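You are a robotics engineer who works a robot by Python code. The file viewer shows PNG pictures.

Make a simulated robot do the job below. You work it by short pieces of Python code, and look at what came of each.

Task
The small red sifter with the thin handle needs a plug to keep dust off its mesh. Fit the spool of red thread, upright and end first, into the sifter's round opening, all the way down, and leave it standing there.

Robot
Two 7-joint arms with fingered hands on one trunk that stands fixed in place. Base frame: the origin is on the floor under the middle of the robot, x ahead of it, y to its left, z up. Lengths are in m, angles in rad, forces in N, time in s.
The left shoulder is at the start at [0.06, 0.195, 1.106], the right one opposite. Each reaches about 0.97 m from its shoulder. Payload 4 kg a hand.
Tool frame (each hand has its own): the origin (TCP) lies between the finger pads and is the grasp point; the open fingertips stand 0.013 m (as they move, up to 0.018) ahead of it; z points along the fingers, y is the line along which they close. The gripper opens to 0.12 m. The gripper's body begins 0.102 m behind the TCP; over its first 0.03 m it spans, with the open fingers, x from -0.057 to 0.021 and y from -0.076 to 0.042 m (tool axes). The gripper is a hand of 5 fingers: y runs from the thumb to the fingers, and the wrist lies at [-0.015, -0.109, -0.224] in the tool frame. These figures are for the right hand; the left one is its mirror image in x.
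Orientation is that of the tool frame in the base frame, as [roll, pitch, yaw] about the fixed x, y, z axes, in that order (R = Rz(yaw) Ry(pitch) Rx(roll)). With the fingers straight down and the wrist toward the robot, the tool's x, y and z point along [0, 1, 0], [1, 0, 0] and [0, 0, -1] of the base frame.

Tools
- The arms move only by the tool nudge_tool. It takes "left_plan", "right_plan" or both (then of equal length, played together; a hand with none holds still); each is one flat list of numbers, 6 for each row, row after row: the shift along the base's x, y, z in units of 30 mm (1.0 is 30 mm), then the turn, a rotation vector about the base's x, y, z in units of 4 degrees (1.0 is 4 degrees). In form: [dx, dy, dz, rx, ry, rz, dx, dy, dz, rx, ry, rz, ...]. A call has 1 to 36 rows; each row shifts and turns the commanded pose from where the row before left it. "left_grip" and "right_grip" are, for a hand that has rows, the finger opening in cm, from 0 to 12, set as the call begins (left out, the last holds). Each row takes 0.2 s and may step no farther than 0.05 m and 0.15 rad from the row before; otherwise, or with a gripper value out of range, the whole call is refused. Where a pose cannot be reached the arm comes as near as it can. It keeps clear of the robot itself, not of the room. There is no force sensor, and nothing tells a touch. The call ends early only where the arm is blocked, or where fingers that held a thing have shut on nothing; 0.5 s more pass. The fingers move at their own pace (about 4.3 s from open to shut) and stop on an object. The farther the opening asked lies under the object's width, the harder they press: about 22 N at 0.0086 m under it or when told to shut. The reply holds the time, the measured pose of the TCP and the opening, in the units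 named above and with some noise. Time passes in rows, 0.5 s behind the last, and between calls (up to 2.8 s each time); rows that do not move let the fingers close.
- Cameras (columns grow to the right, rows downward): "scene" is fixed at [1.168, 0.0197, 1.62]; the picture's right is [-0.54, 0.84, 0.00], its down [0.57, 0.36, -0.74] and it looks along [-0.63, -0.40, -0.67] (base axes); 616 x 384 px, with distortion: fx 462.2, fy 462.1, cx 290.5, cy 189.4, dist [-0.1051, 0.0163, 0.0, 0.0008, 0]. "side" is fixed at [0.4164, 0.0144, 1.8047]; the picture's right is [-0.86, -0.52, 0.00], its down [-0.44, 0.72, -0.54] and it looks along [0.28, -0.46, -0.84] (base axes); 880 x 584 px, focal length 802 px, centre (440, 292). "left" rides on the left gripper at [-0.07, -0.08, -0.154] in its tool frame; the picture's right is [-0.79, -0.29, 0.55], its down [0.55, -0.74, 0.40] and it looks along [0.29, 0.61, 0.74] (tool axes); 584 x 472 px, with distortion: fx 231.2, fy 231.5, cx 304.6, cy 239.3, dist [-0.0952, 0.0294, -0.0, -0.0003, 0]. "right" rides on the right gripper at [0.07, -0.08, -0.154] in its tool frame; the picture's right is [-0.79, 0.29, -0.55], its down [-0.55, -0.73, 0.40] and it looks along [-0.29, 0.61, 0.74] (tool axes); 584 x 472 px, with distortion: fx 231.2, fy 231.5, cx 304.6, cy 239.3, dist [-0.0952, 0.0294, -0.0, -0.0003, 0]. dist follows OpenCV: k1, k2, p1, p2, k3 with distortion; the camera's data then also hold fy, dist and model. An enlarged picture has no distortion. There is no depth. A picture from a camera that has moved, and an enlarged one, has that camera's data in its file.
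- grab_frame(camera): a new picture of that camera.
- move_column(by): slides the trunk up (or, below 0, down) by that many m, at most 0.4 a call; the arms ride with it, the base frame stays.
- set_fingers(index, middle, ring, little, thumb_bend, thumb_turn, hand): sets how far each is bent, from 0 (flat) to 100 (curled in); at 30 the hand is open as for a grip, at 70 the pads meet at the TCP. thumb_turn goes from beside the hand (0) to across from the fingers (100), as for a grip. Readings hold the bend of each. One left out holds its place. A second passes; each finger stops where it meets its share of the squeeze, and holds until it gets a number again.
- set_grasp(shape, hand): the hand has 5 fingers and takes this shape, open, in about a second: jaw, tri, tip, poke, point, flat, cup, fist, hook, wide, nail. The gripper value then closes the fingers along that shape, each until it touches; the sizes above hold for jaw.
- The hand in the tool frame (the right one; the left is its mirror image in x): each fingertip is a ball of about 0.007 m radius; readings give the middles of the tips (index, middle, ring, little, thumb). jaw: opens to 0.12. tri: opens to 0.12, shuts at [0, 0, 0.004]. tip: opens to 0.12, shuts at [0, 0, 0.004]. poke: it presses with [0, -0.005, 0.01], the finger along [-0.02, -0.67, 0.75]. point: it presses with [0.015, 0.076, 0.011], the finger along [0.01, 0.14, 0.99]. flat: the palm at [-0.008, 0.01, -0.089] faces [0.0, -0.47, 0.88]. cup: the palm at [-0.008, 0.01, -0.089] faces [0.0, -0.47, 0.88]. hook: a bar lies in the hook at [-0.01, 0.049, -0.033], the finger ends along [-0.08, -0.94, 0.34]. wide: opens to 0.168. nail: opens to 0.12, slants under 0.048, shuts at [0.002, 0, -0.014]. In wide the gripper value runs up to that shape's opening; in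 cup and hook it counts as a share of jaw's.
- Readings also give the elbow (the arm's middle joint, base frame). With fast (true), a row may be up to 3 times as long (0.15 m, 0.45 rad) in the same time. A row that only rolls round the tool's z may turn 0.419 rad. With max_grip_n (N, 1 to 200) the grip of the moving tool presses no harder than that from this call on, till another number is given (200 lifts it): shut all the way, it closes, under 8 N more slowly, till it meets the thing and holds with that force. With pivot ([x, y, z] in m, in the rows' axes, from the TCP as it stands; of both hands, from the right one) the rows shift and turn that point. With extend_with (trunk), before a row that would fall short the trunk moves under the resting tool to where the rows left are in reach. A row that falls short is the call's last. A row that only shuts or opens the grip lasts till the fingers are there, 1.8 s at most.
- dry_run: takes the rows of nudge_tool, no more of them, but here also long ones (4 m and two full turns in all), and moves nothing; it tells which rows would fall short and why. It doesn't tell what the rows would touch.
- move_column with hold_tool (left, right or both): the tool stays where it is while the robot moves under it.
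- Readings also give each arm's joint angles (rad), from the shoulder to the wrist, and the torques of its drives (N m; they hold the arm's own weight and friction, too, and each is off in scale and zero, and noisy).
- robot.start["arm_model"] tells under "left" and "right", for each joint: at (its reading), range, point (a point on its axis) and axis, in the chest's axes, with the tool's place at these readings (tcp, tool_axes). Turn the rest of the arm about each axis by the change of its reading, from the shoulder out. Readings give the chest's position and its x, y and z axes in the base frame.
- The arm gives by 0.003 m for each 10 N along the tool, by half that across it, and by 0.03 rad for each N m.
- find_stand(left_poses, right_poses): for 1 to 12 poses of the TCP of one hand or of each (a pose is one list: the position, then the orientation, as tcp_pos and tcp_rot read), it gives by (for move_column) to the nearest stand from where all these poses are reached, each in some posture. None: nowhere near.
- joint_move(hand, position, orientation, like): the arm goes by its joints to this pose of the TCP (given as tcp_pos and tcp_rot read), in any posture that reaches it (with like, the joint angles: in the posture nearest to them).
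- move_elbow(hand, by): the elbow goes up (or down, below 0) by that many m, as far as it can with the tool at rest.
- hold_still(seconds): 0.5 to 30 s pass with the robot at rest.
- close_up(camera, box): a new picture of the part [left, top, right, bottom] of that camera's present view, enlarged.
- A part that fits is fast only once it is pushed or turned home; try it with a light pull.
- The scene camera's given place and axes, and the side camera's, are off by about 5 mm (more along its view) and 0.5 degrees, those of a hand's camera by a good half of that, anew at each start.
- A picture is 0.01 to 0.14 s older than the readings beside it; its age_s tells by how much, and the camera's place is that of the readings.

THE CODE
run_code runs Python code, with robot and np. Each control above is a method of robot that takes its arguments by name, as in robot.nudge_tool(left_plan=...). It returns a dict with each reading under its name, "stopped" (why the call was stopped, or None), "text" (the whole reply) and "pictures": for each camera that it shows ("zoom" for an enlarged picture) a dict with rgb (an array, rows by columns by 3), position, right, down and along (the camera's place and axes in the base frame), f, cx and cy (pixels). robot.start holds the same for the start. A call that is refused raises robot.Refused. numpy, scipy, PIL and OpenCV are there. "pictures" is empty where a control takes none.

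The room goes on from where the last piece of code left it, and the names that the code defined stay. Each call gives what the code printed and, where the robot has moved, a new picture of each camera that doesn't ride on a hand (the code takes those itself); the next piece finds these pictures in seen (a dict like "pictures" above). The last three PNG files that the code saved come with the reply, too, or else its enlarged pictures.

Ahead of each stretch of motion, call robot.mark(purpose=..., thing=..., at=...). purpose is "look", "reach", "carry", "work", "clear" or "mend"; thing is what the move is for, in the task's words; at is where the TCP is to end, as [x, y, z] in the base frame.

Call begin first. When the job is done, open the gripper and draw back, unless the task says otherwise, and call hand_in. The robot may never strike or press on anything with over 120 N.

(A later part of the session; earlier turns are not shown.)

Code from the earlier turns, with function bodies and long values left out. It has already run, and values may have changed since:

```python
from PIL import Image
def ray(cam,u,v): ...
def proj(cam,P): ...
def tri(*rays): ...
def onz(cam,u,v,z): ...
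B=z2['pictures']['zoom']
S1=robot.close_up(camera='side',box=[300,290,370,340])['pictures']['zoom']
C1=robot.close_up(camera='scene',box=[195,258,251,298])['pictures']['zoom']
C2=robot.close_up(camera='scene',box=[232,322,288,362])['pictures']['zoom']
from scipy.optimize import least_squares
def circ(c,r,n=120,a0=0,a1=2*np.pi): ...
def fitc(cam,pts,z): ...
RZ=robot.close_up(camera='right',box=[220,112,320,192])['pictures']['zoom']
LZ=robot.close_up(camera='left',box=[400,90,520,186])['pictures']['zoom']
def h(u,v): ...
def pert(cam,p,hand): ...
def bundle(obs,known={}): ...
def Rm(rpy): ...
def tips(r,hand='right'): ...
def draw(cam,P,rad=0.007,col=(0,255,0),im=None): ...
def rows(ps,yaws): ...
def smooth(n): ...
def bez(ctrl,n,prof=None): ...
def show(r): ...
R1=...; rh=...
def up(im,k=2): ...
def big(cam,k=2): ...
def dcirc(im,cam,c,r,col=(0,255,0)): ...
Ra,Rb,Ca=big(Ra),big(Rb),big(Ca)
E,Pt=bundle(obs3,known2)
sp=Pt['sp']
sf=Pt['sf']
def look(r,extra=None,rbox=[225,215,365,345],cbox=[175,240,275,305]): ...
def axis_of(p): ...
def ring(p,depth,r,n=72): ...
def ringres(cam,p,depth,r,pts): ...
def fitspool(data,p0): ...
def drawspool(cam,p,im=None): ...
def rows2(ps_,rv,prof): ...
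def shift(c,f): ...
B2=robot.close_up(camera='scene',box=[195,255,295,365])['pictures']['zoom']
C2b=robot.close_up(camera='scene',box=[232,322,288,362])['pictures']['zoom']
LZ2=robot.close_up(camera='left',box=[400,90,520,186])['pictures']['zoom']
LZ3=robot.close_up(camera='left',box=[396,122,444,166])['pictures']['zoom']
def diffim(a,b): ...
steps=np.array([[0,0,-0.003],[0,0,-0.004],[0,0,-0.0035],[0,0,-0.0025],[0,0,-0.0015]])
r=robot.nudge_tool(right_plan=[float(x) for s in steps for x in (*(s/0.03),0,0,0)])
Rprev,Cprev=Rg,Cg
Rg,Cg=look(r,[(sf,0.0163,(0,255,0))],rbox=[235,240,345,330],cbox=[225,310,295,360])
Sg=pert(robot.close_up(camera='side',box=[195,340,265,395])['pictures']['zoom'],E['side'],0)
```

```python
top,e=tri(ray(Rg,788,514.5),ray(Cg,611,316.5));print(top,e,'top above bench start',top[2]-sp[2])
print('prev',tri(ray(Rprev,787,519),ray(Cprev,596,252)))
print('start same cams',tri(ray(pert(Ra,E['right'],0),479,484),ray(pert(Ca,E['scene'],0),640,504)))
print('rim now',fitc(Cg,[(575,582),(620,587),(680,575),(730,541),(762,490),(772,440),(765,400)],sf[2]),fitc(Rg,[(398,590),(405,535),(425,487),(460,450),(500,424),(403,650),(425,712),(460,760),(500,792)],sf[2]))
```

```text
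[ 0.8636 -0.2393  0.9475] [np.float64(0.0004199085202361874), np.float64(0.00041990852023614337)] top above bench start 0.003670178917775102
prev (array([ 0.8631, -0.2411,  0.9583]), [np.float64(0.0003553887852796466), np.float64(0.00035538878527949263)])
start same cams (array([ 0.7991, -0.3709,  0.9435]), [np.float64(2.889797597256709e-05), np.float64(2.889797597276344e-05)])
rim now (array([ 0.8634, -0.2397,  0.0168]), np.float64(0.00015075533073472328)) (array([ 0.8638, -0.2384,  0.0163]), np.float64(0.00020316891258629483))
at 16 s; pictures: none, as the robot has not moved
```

```python
robot.mark(purpose='work',thing='spool of red thread',at=[0.864,-0.2395,0.934])
steps=np.array([[0,0,-0.001],[0,0,-0.0015],[0,0,-0.001]])
r=robot.nudge_tool(right_plan=[float(x) for s in steps for x in (*(s/0.03),0,0,0)],right_grip=0,max_grip_n=15); show(r)
Rprev,Cprev=Rg,Cg
Rg,Cg=look(r,[],rbox=[235,240,345,330],cbox=[225,310,295,360])
Image.fromarray(Rg['rgb']).save('a.png');Image.fromarray(Cg['rgb']).save('c.png')
Image.fromarray(diffim(Cprev['rgb'],Cg['rgb'])).save('d.png')
print(tips(r)[[0,1,4]])
```

```text
stopped None
clock 16.5
right_tcp_pos [0.8644, -0.2396, 0.9359]
right_tcp_rot [3.048, 0.028, 1.309]
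right_finger_gap 0.009
right_bend [68.0, 69.0, 100.0, 100.0, 65.0, 100.0]
right_fingertips [[0.0075, 0.0093, 0.0046], [-0.008, 0.0088, 0.0041], [-0.0254, -0.0053, -0.0774], [-0.0376, -0.0067, -0.0845], [-0.0003, -0.0141, 0.0033]]
right_joint angles [-0.012, 1.03, 0.04, 1.084, -1.183, 0.543, 1.045]
right_joint torques [-7.39, -18.29, 2.3, -6.11, -0.35, -0.04, 0.0]
right_elbow [0.382, -0.2388, 1.2454]
chest position [0.0015, -0.0001, 1.1048]
tcp by cam [ 0.8628 -0.24    0.9351]
[[ 0.8757 -0.235   0.932 ]
 [ 0.8711 -0.2498  0.9329]
 [ 0.851  -0.2365  0.9313]]
at 17 s; pictures: scene, side, a.png, c.png, d.png
```

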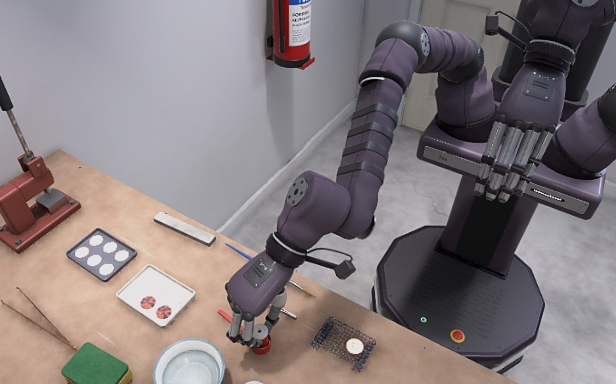

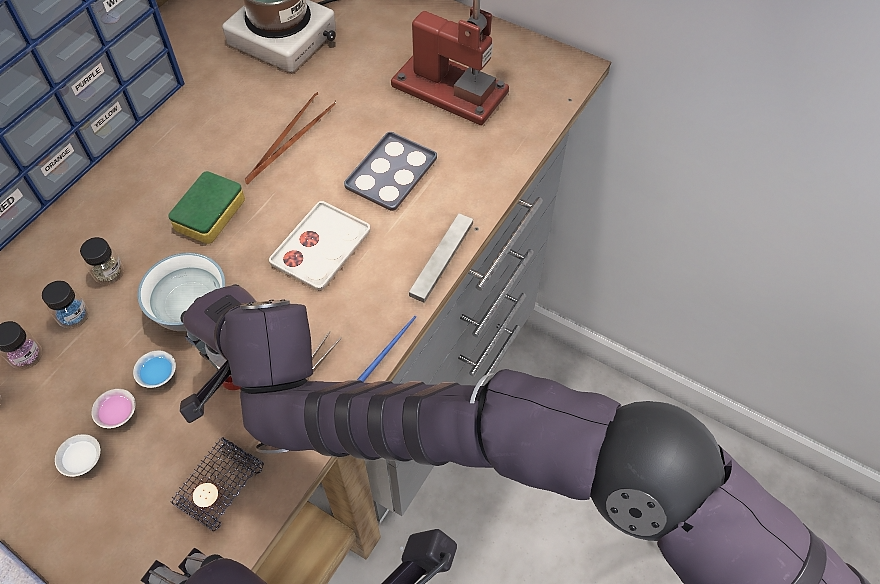

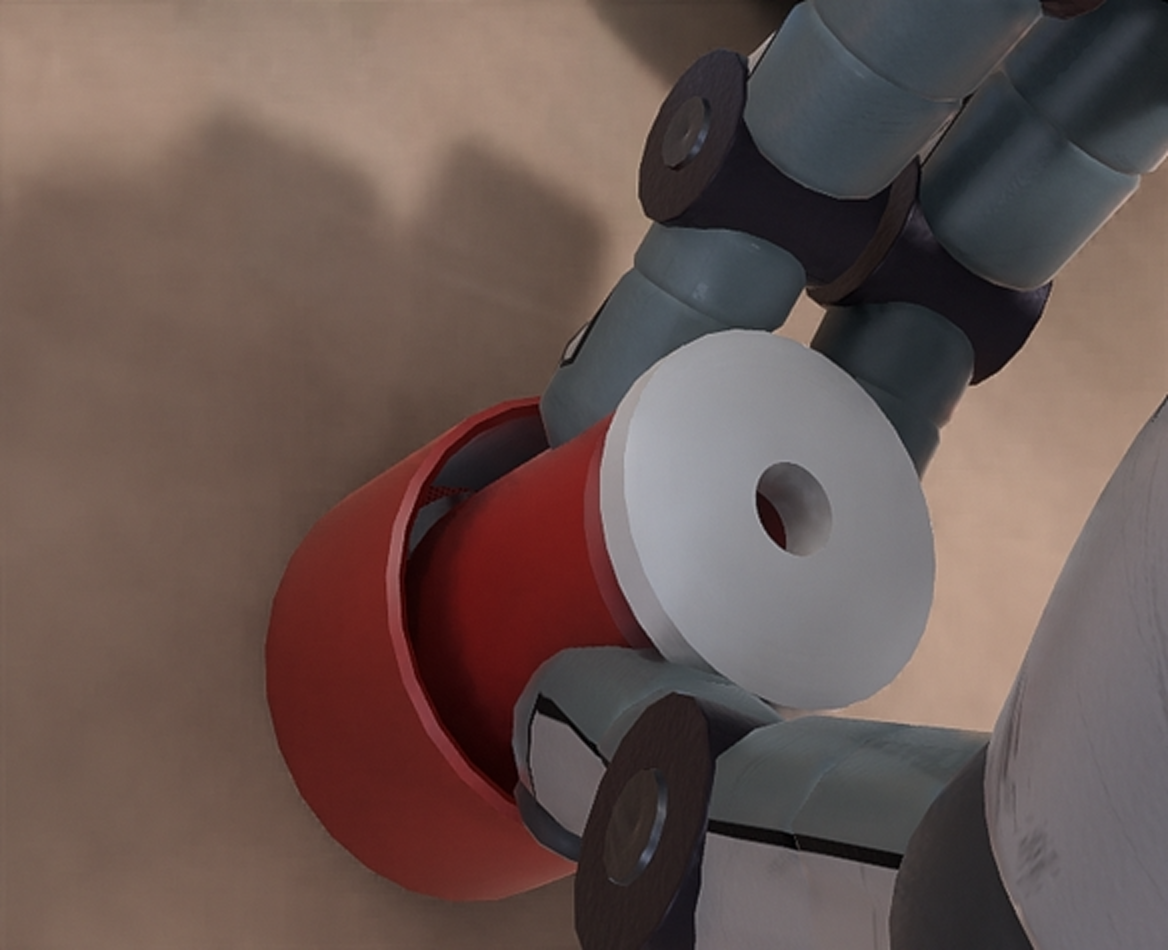

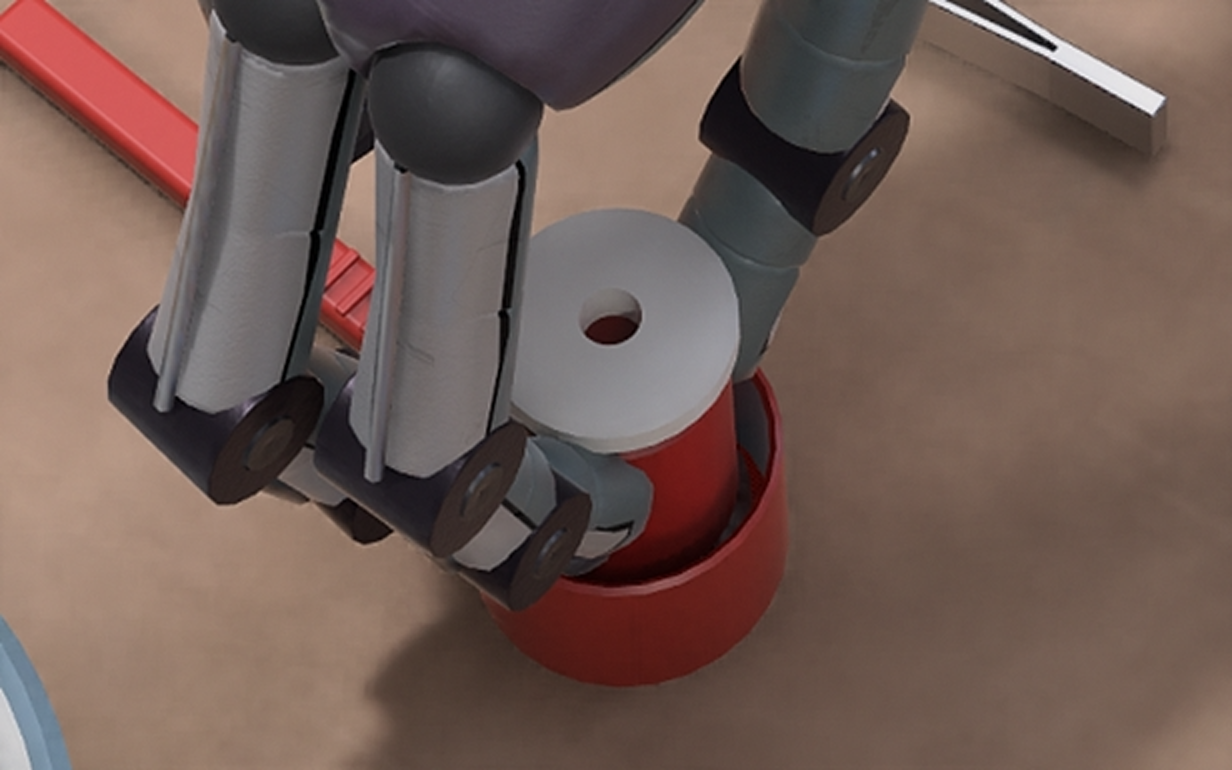

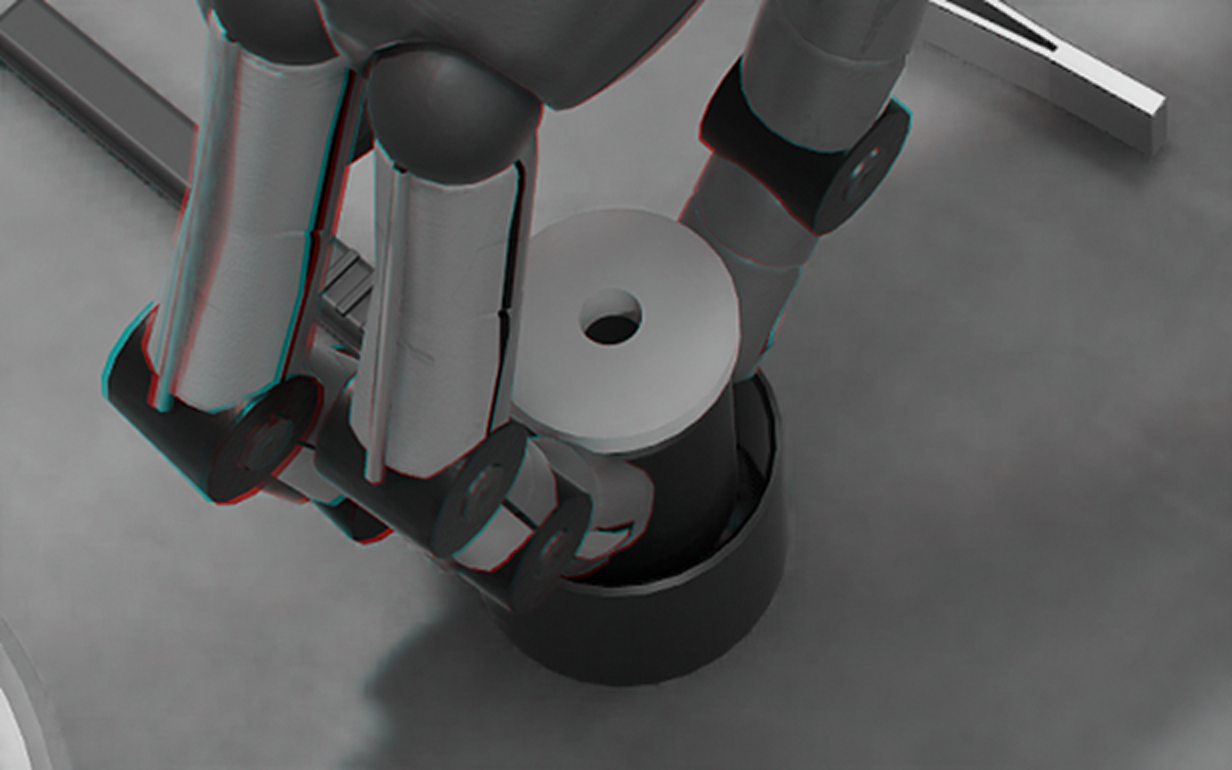

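```python
c1=pert(R1,E['right'],0);ca=pert(Ca,E['scene'],0)
Rh=Rm(rh['right_tcp_rot']);ph=np.array([0.7978,-0.3684,0.9852])
side=pert(robot.start['pictures']['side'],E['side'],0)
bp=[(side,[(138,295),(186,253),(227,287),(180,331)]),(pert(B,E['scene'],0),[(125,290),(237,380),(0,375),(200,312),(50,315)]),
    (pert(RZ,E['right'],0),[h(624,60),h(985,245),h(890,314),h(760,265),h(670,175),h(900,85)])]
def rb(p): return np.concatenate([[np.linalg.norm(onz(c,u,v,p[2])[:2]-p[:2])-p[3] for u,v in pts] for c,pts in bp])
bw=least_squares(rb,[0.978,-0.29,0.945,0.057]);print('bowl',bw.x,np.abs(bw.fun).max())
rimP=circ(bw.x[:3],bw.x[3],360)
Rn=Rm(r['right_tcp_rot']);pn=np.array([0.864,-0.2397,0.9365])
for n,a_,b_ in (('DIP',(612/2,470/2),(455,515)),('PIP',(661/2,417/2),(400,427))):
    P,e=tri(ray(c1,*a_),ray(ca,*b_)); t=Rh.T@(P-ph); print(n,t,e)
    for dx in (0,-0.008,-0.018,-0.028,-0.036):
        Q=pn+Rn@(t+[dx,0,0]); print('  ',Q,np.linalg.norm(rimP-Q,axis=1).min())
```

```text
bowl [ 0.9789 -0.2897  0.9471  0.0562] 0.006675969577228796
DIP [ 0.0175  0.0443 -0.0097] [np.float64(0.0008713526282644968), np.float64(0.0008713526282645592)]
   [ 0.9103 -0.2336  0.9498] 0.03247963862539024
   [ 0.9083 -0.2414  0.95  ] 0.029536636935646135
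   [ 0.9057 -0.251   0.9503] 0.026798841648347345
   [ 0.9031 -0.2607  0.9505] 0.02521013414113682
   [ 0.901  -0.2684  0.9508] 0.024811104607369343
PIP [ 0.0201  0.0522 -0.0413] [np.float64(0.00019142320421246828), np.float64(0.00019142320421238146)]
   [ 0.916  -0.2315  0.9819] 0.0456840688891907
   [ 0.9139 -0.2392  0.9821] 0.04372973553456767
   [ 0.9113 -0.2489  0.9824] 0.04205602399998479
   [ 0.9087 -0.2585  0.9827] 0.04116033728163853
   [ 0.9067 -0.2662  0.9829] 0.04094540883648823
at 17 s; pictures: none, as the robot has not moved
```

```python
robot.mark(purpose='clear',thing='spool of red thread',at=[0.76,-0.29,1.08])
r=robot.nudge_tool(right_plan=[0,0,0.0055/0.03,0,0,0]); print(r['right_tcp_pos'],r['right_joint torques'])
r=robot.nudge_tool(right_plan=[0]*6,right_grip=4.5); show(r)
Cprev=Cg
Rg,Cg=look(r,[],rbox=[225,215,365,345],cbox=[225,310,295,360])
print(tips(r)[[0,1,4]])
```

```text
[0.8659, -0.2386, 0.9371] [-8.81, -23.63, 3.06, -8.21, -0.88, -0.38, 0.04]
stopped None
clock 18.5
right_tcp_pos [0.8657, -0.2385, 0.9374]
right_tcp_rot [3.051, 0.027, 1.31]
right_finger_gap 0.0456
right_bend [55.0, 55.0, 95.0, 96.0, 55.0, 100.0]
right_fingertips [[0.0087, 0.0297, 0.0052], [-0.0076, 0.0301, 0.004], [-0.0242, -0.0097, -0.0658], [-0.0383, -0.0109, -0.0738], [-0.0001, -0.0307, 0.004]]
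right_joint angles [-0.012, 1.028, 0.047, 1.08, -1.175, 0.55, 1.035]
right_joint torques [-9.22, -24.16, 2.82, -9.08, -1.1, -0.53, 0.08]
right_elbow [0.382, -0.2388, 1.2454]
chest position [0.0033, -0.0012, 1.1051]
tcp by cam [ 0.8652 -0.2397  0.9376]
[[ 0.897  -0.2379  0.9347]
 [ 0.893  -0.2537  0.9363]
 [ 0.8364 -0.231   0.9306]]
at 19 s; pictures: scene, side, a.png, c.png
```

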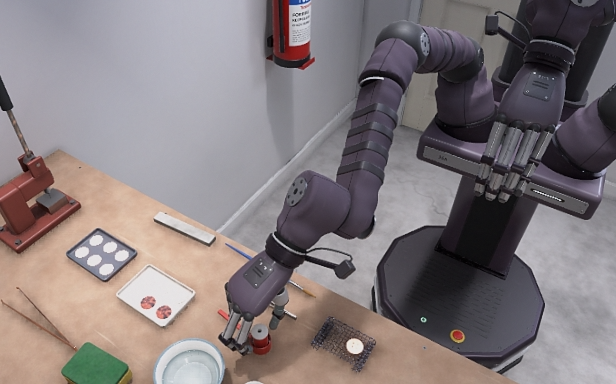

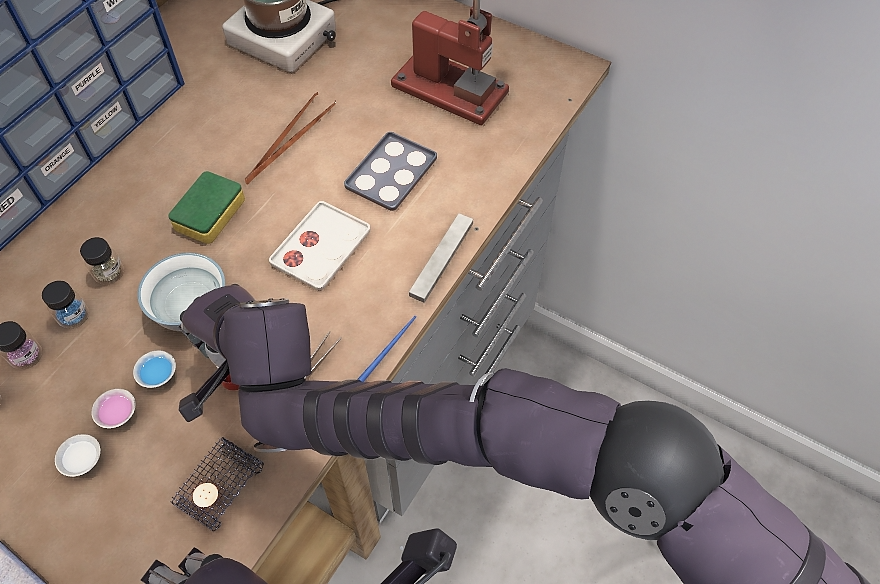

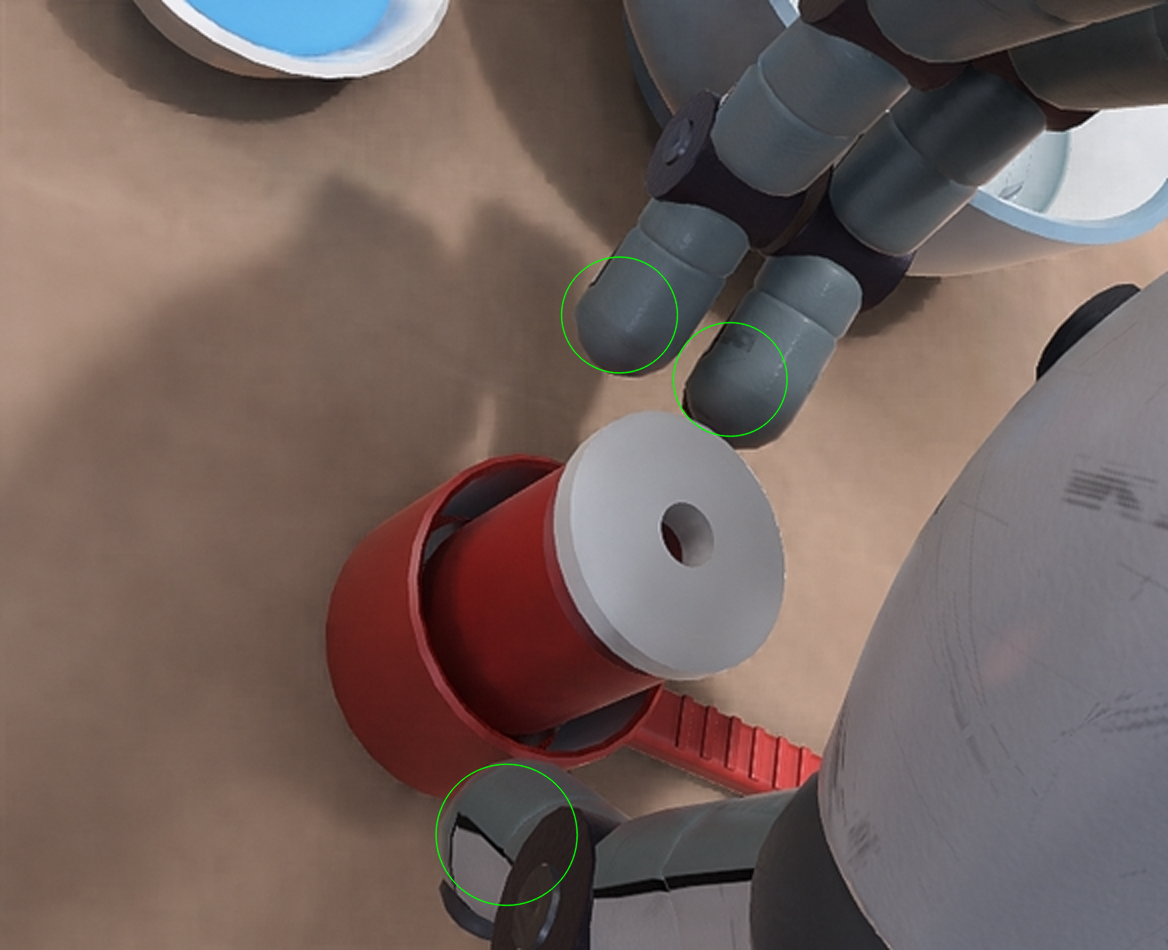

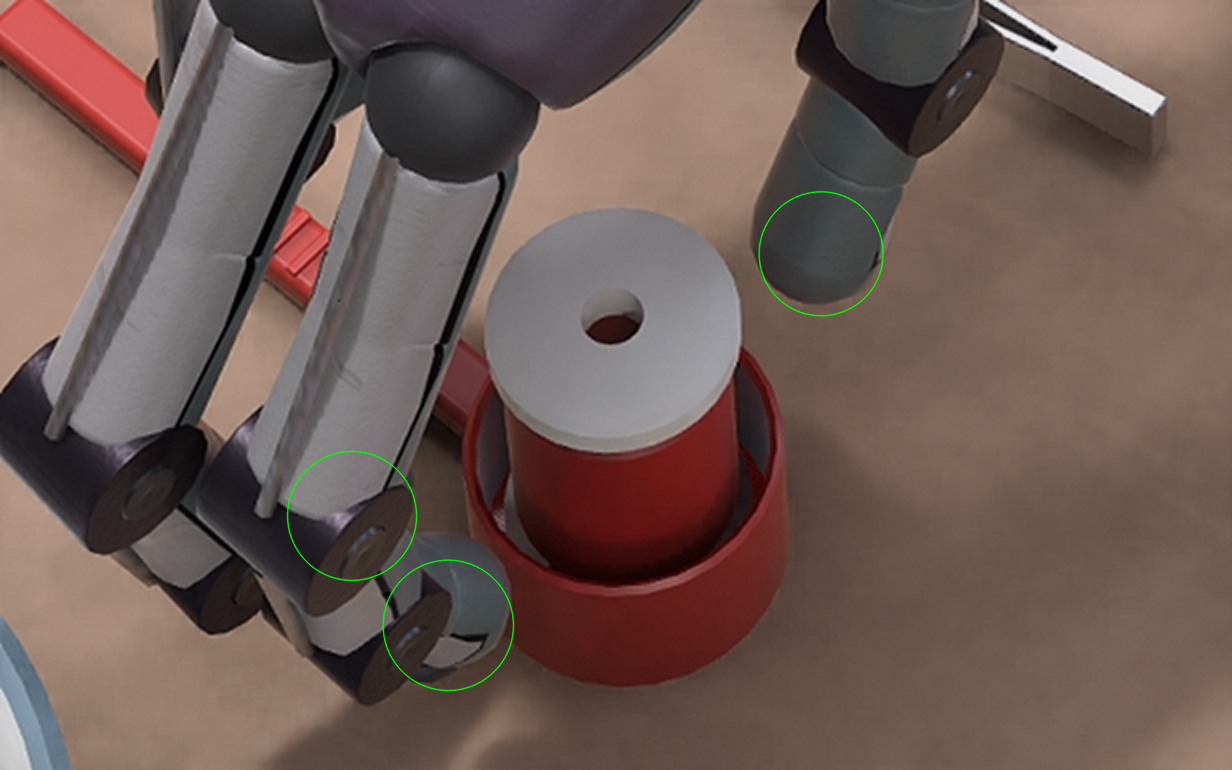

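```python
cur=np.array([0.8655,-0.239,0.9374]);end=np.array([0.76,-0.29,1.08])
path=bez([cur,cur+[0,0,0.06],cur+[0,0,0.11],end],11);print(path-cur)
plan=rows2(path,np.zeros(3),smooth(11))
d=robot.dry_run(right_plan=plan);print(d['text'][:80])
if d['text'].startswith('every row'):
    r=robot.nudge_tool(right_plan=plan);print(r['stopped'],r['right_tcp_pos'])
    S3=robot.close_up(camera='side',box=[195,335,275,395])['pictures']['zoom']
    C3=big(robot.close_up(camera='scene',box=[225,310,295,360])['pictures']['zoom'])
    pf=np.array([0.8636,-0.2393,0.9475,0,0])
    Image.fromarray(S3['rgb']).save('s.png');Image.fromarray(C3['rgb']).save('c.png')
```

```text
[[ 0.      0.      0.    ]
 [-0.     -0.      0.0048]
 [-0.0001 -0.0001  0.018 ]
 [-0.0011 -0.0005  0.0376]
 [-0.0052 -0.0025  0.0614]
 [-0.0157 -0.0076  0.0858]
 [-0.033  -0.0159  0.106 ]
 [-0.0535 -0.0258  0.1207]
 [-0.0734 -0.0355  0.1308]
 [-0.09   -0.0435  0.1374]
 [-0.1013 -0.049   0.1413]
 [-0.1055 -0.051   0.1426]]
every row is in reach
right fingertips at the last pose, as now bent (base frame
None [0.7587, -0.2909, 1.0786]
at 21 s; pictures: scene, side, s.png, c.png
```

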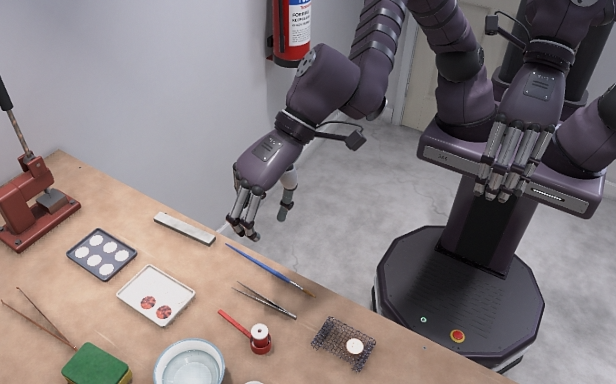

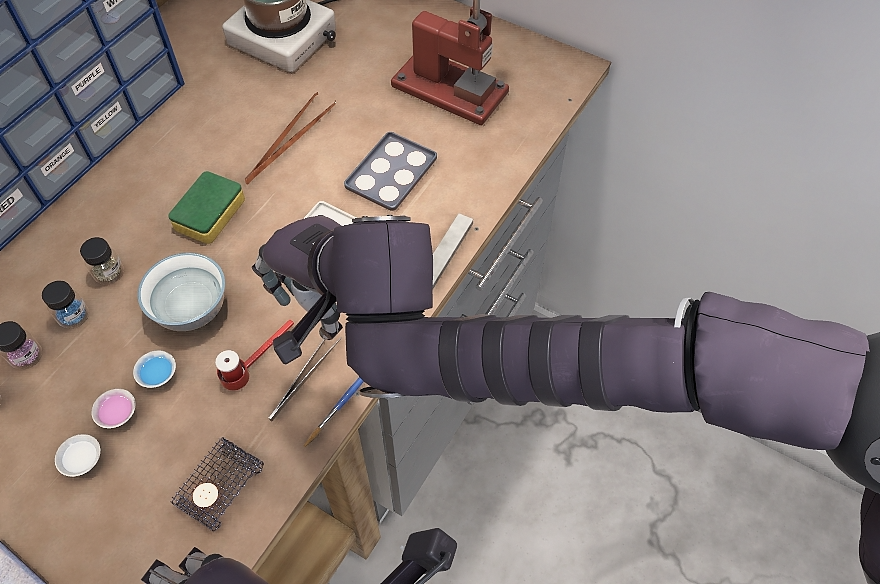

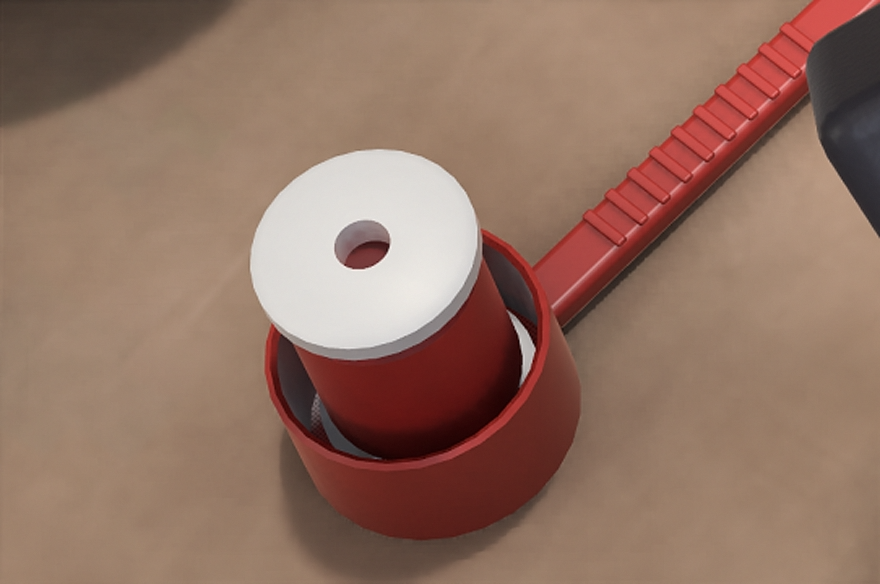

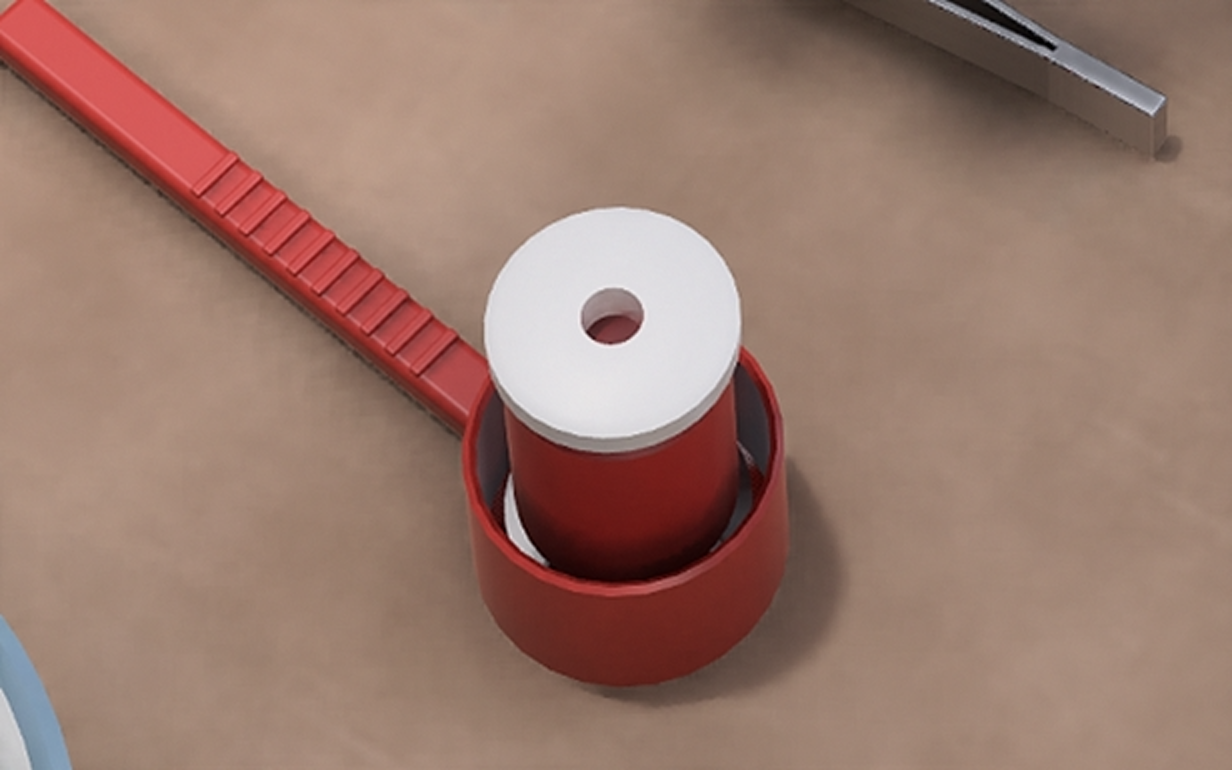

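```python
s3,c3=pert(S3,E['side'],0),pert(C3,E['scene'],0)
t1,_=tri(ray(s3,362.5,244.5),ray(c3,612.5,316));t0,_=tri(ray(pert(S1,E['side'],0),420.5,192.5),ray(pert(C1,E['scene'],0),297,127.5))
print(t1,t0,t1[2]-t0[2])
print('rim',fitc(s3,[(277,365),(290,415),(330,450),(395,460),(460,445),(515,400),(538,335),(522,275)],0.92))
pf=np.r_[t1,0,0]
Image.fromarray(drawspool(s3,pf)).save('s.png');Image.fromarray(drawspool(c3,pf)).save('c.png')
Image.fromarray(up(diffim(robot.start['pictures']['scene']['rgb'],seen['scene']['rgb']))).save('d.png')
```

```text
[ 0.8632 -0.2396  0.9475] [ 0.7994 -0.3705  0.944 ] 0.003508053277206047
rim (array([ 0.8636, -0.2396,  0.0166]), np.float64(0.0002792286683315631))
at 21 s; pictures: s.png, c.png, d.png
```

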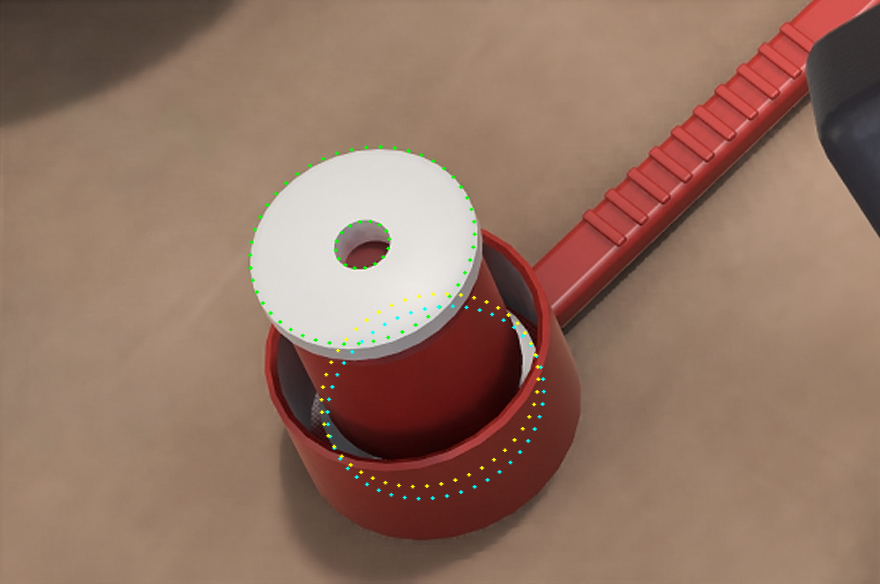

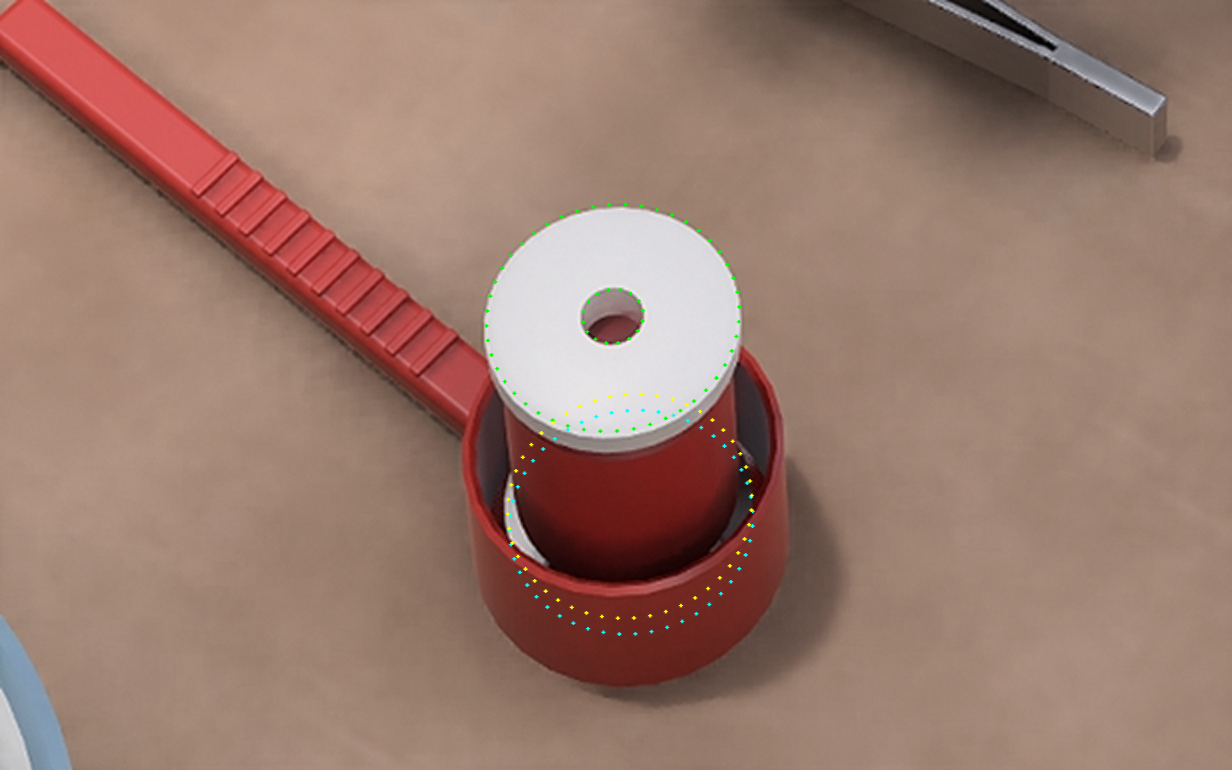

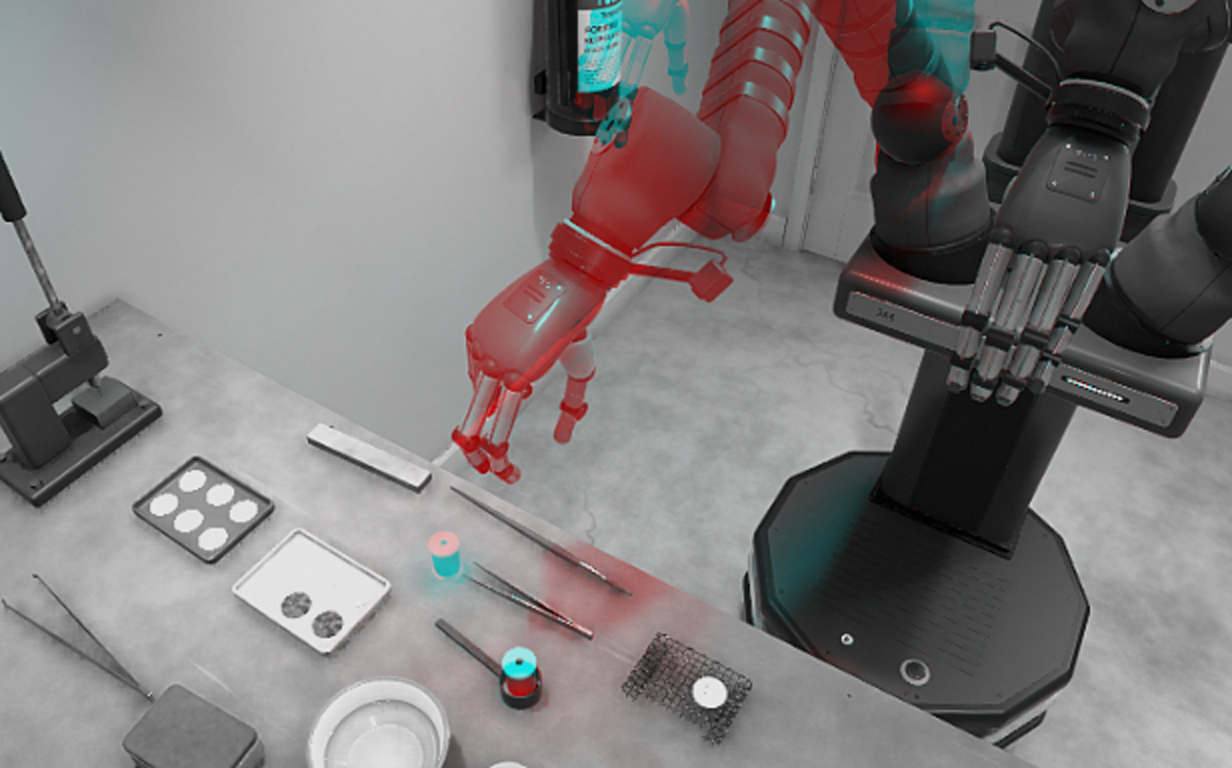

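Request:
hand_in()

```text
Handed in.
```

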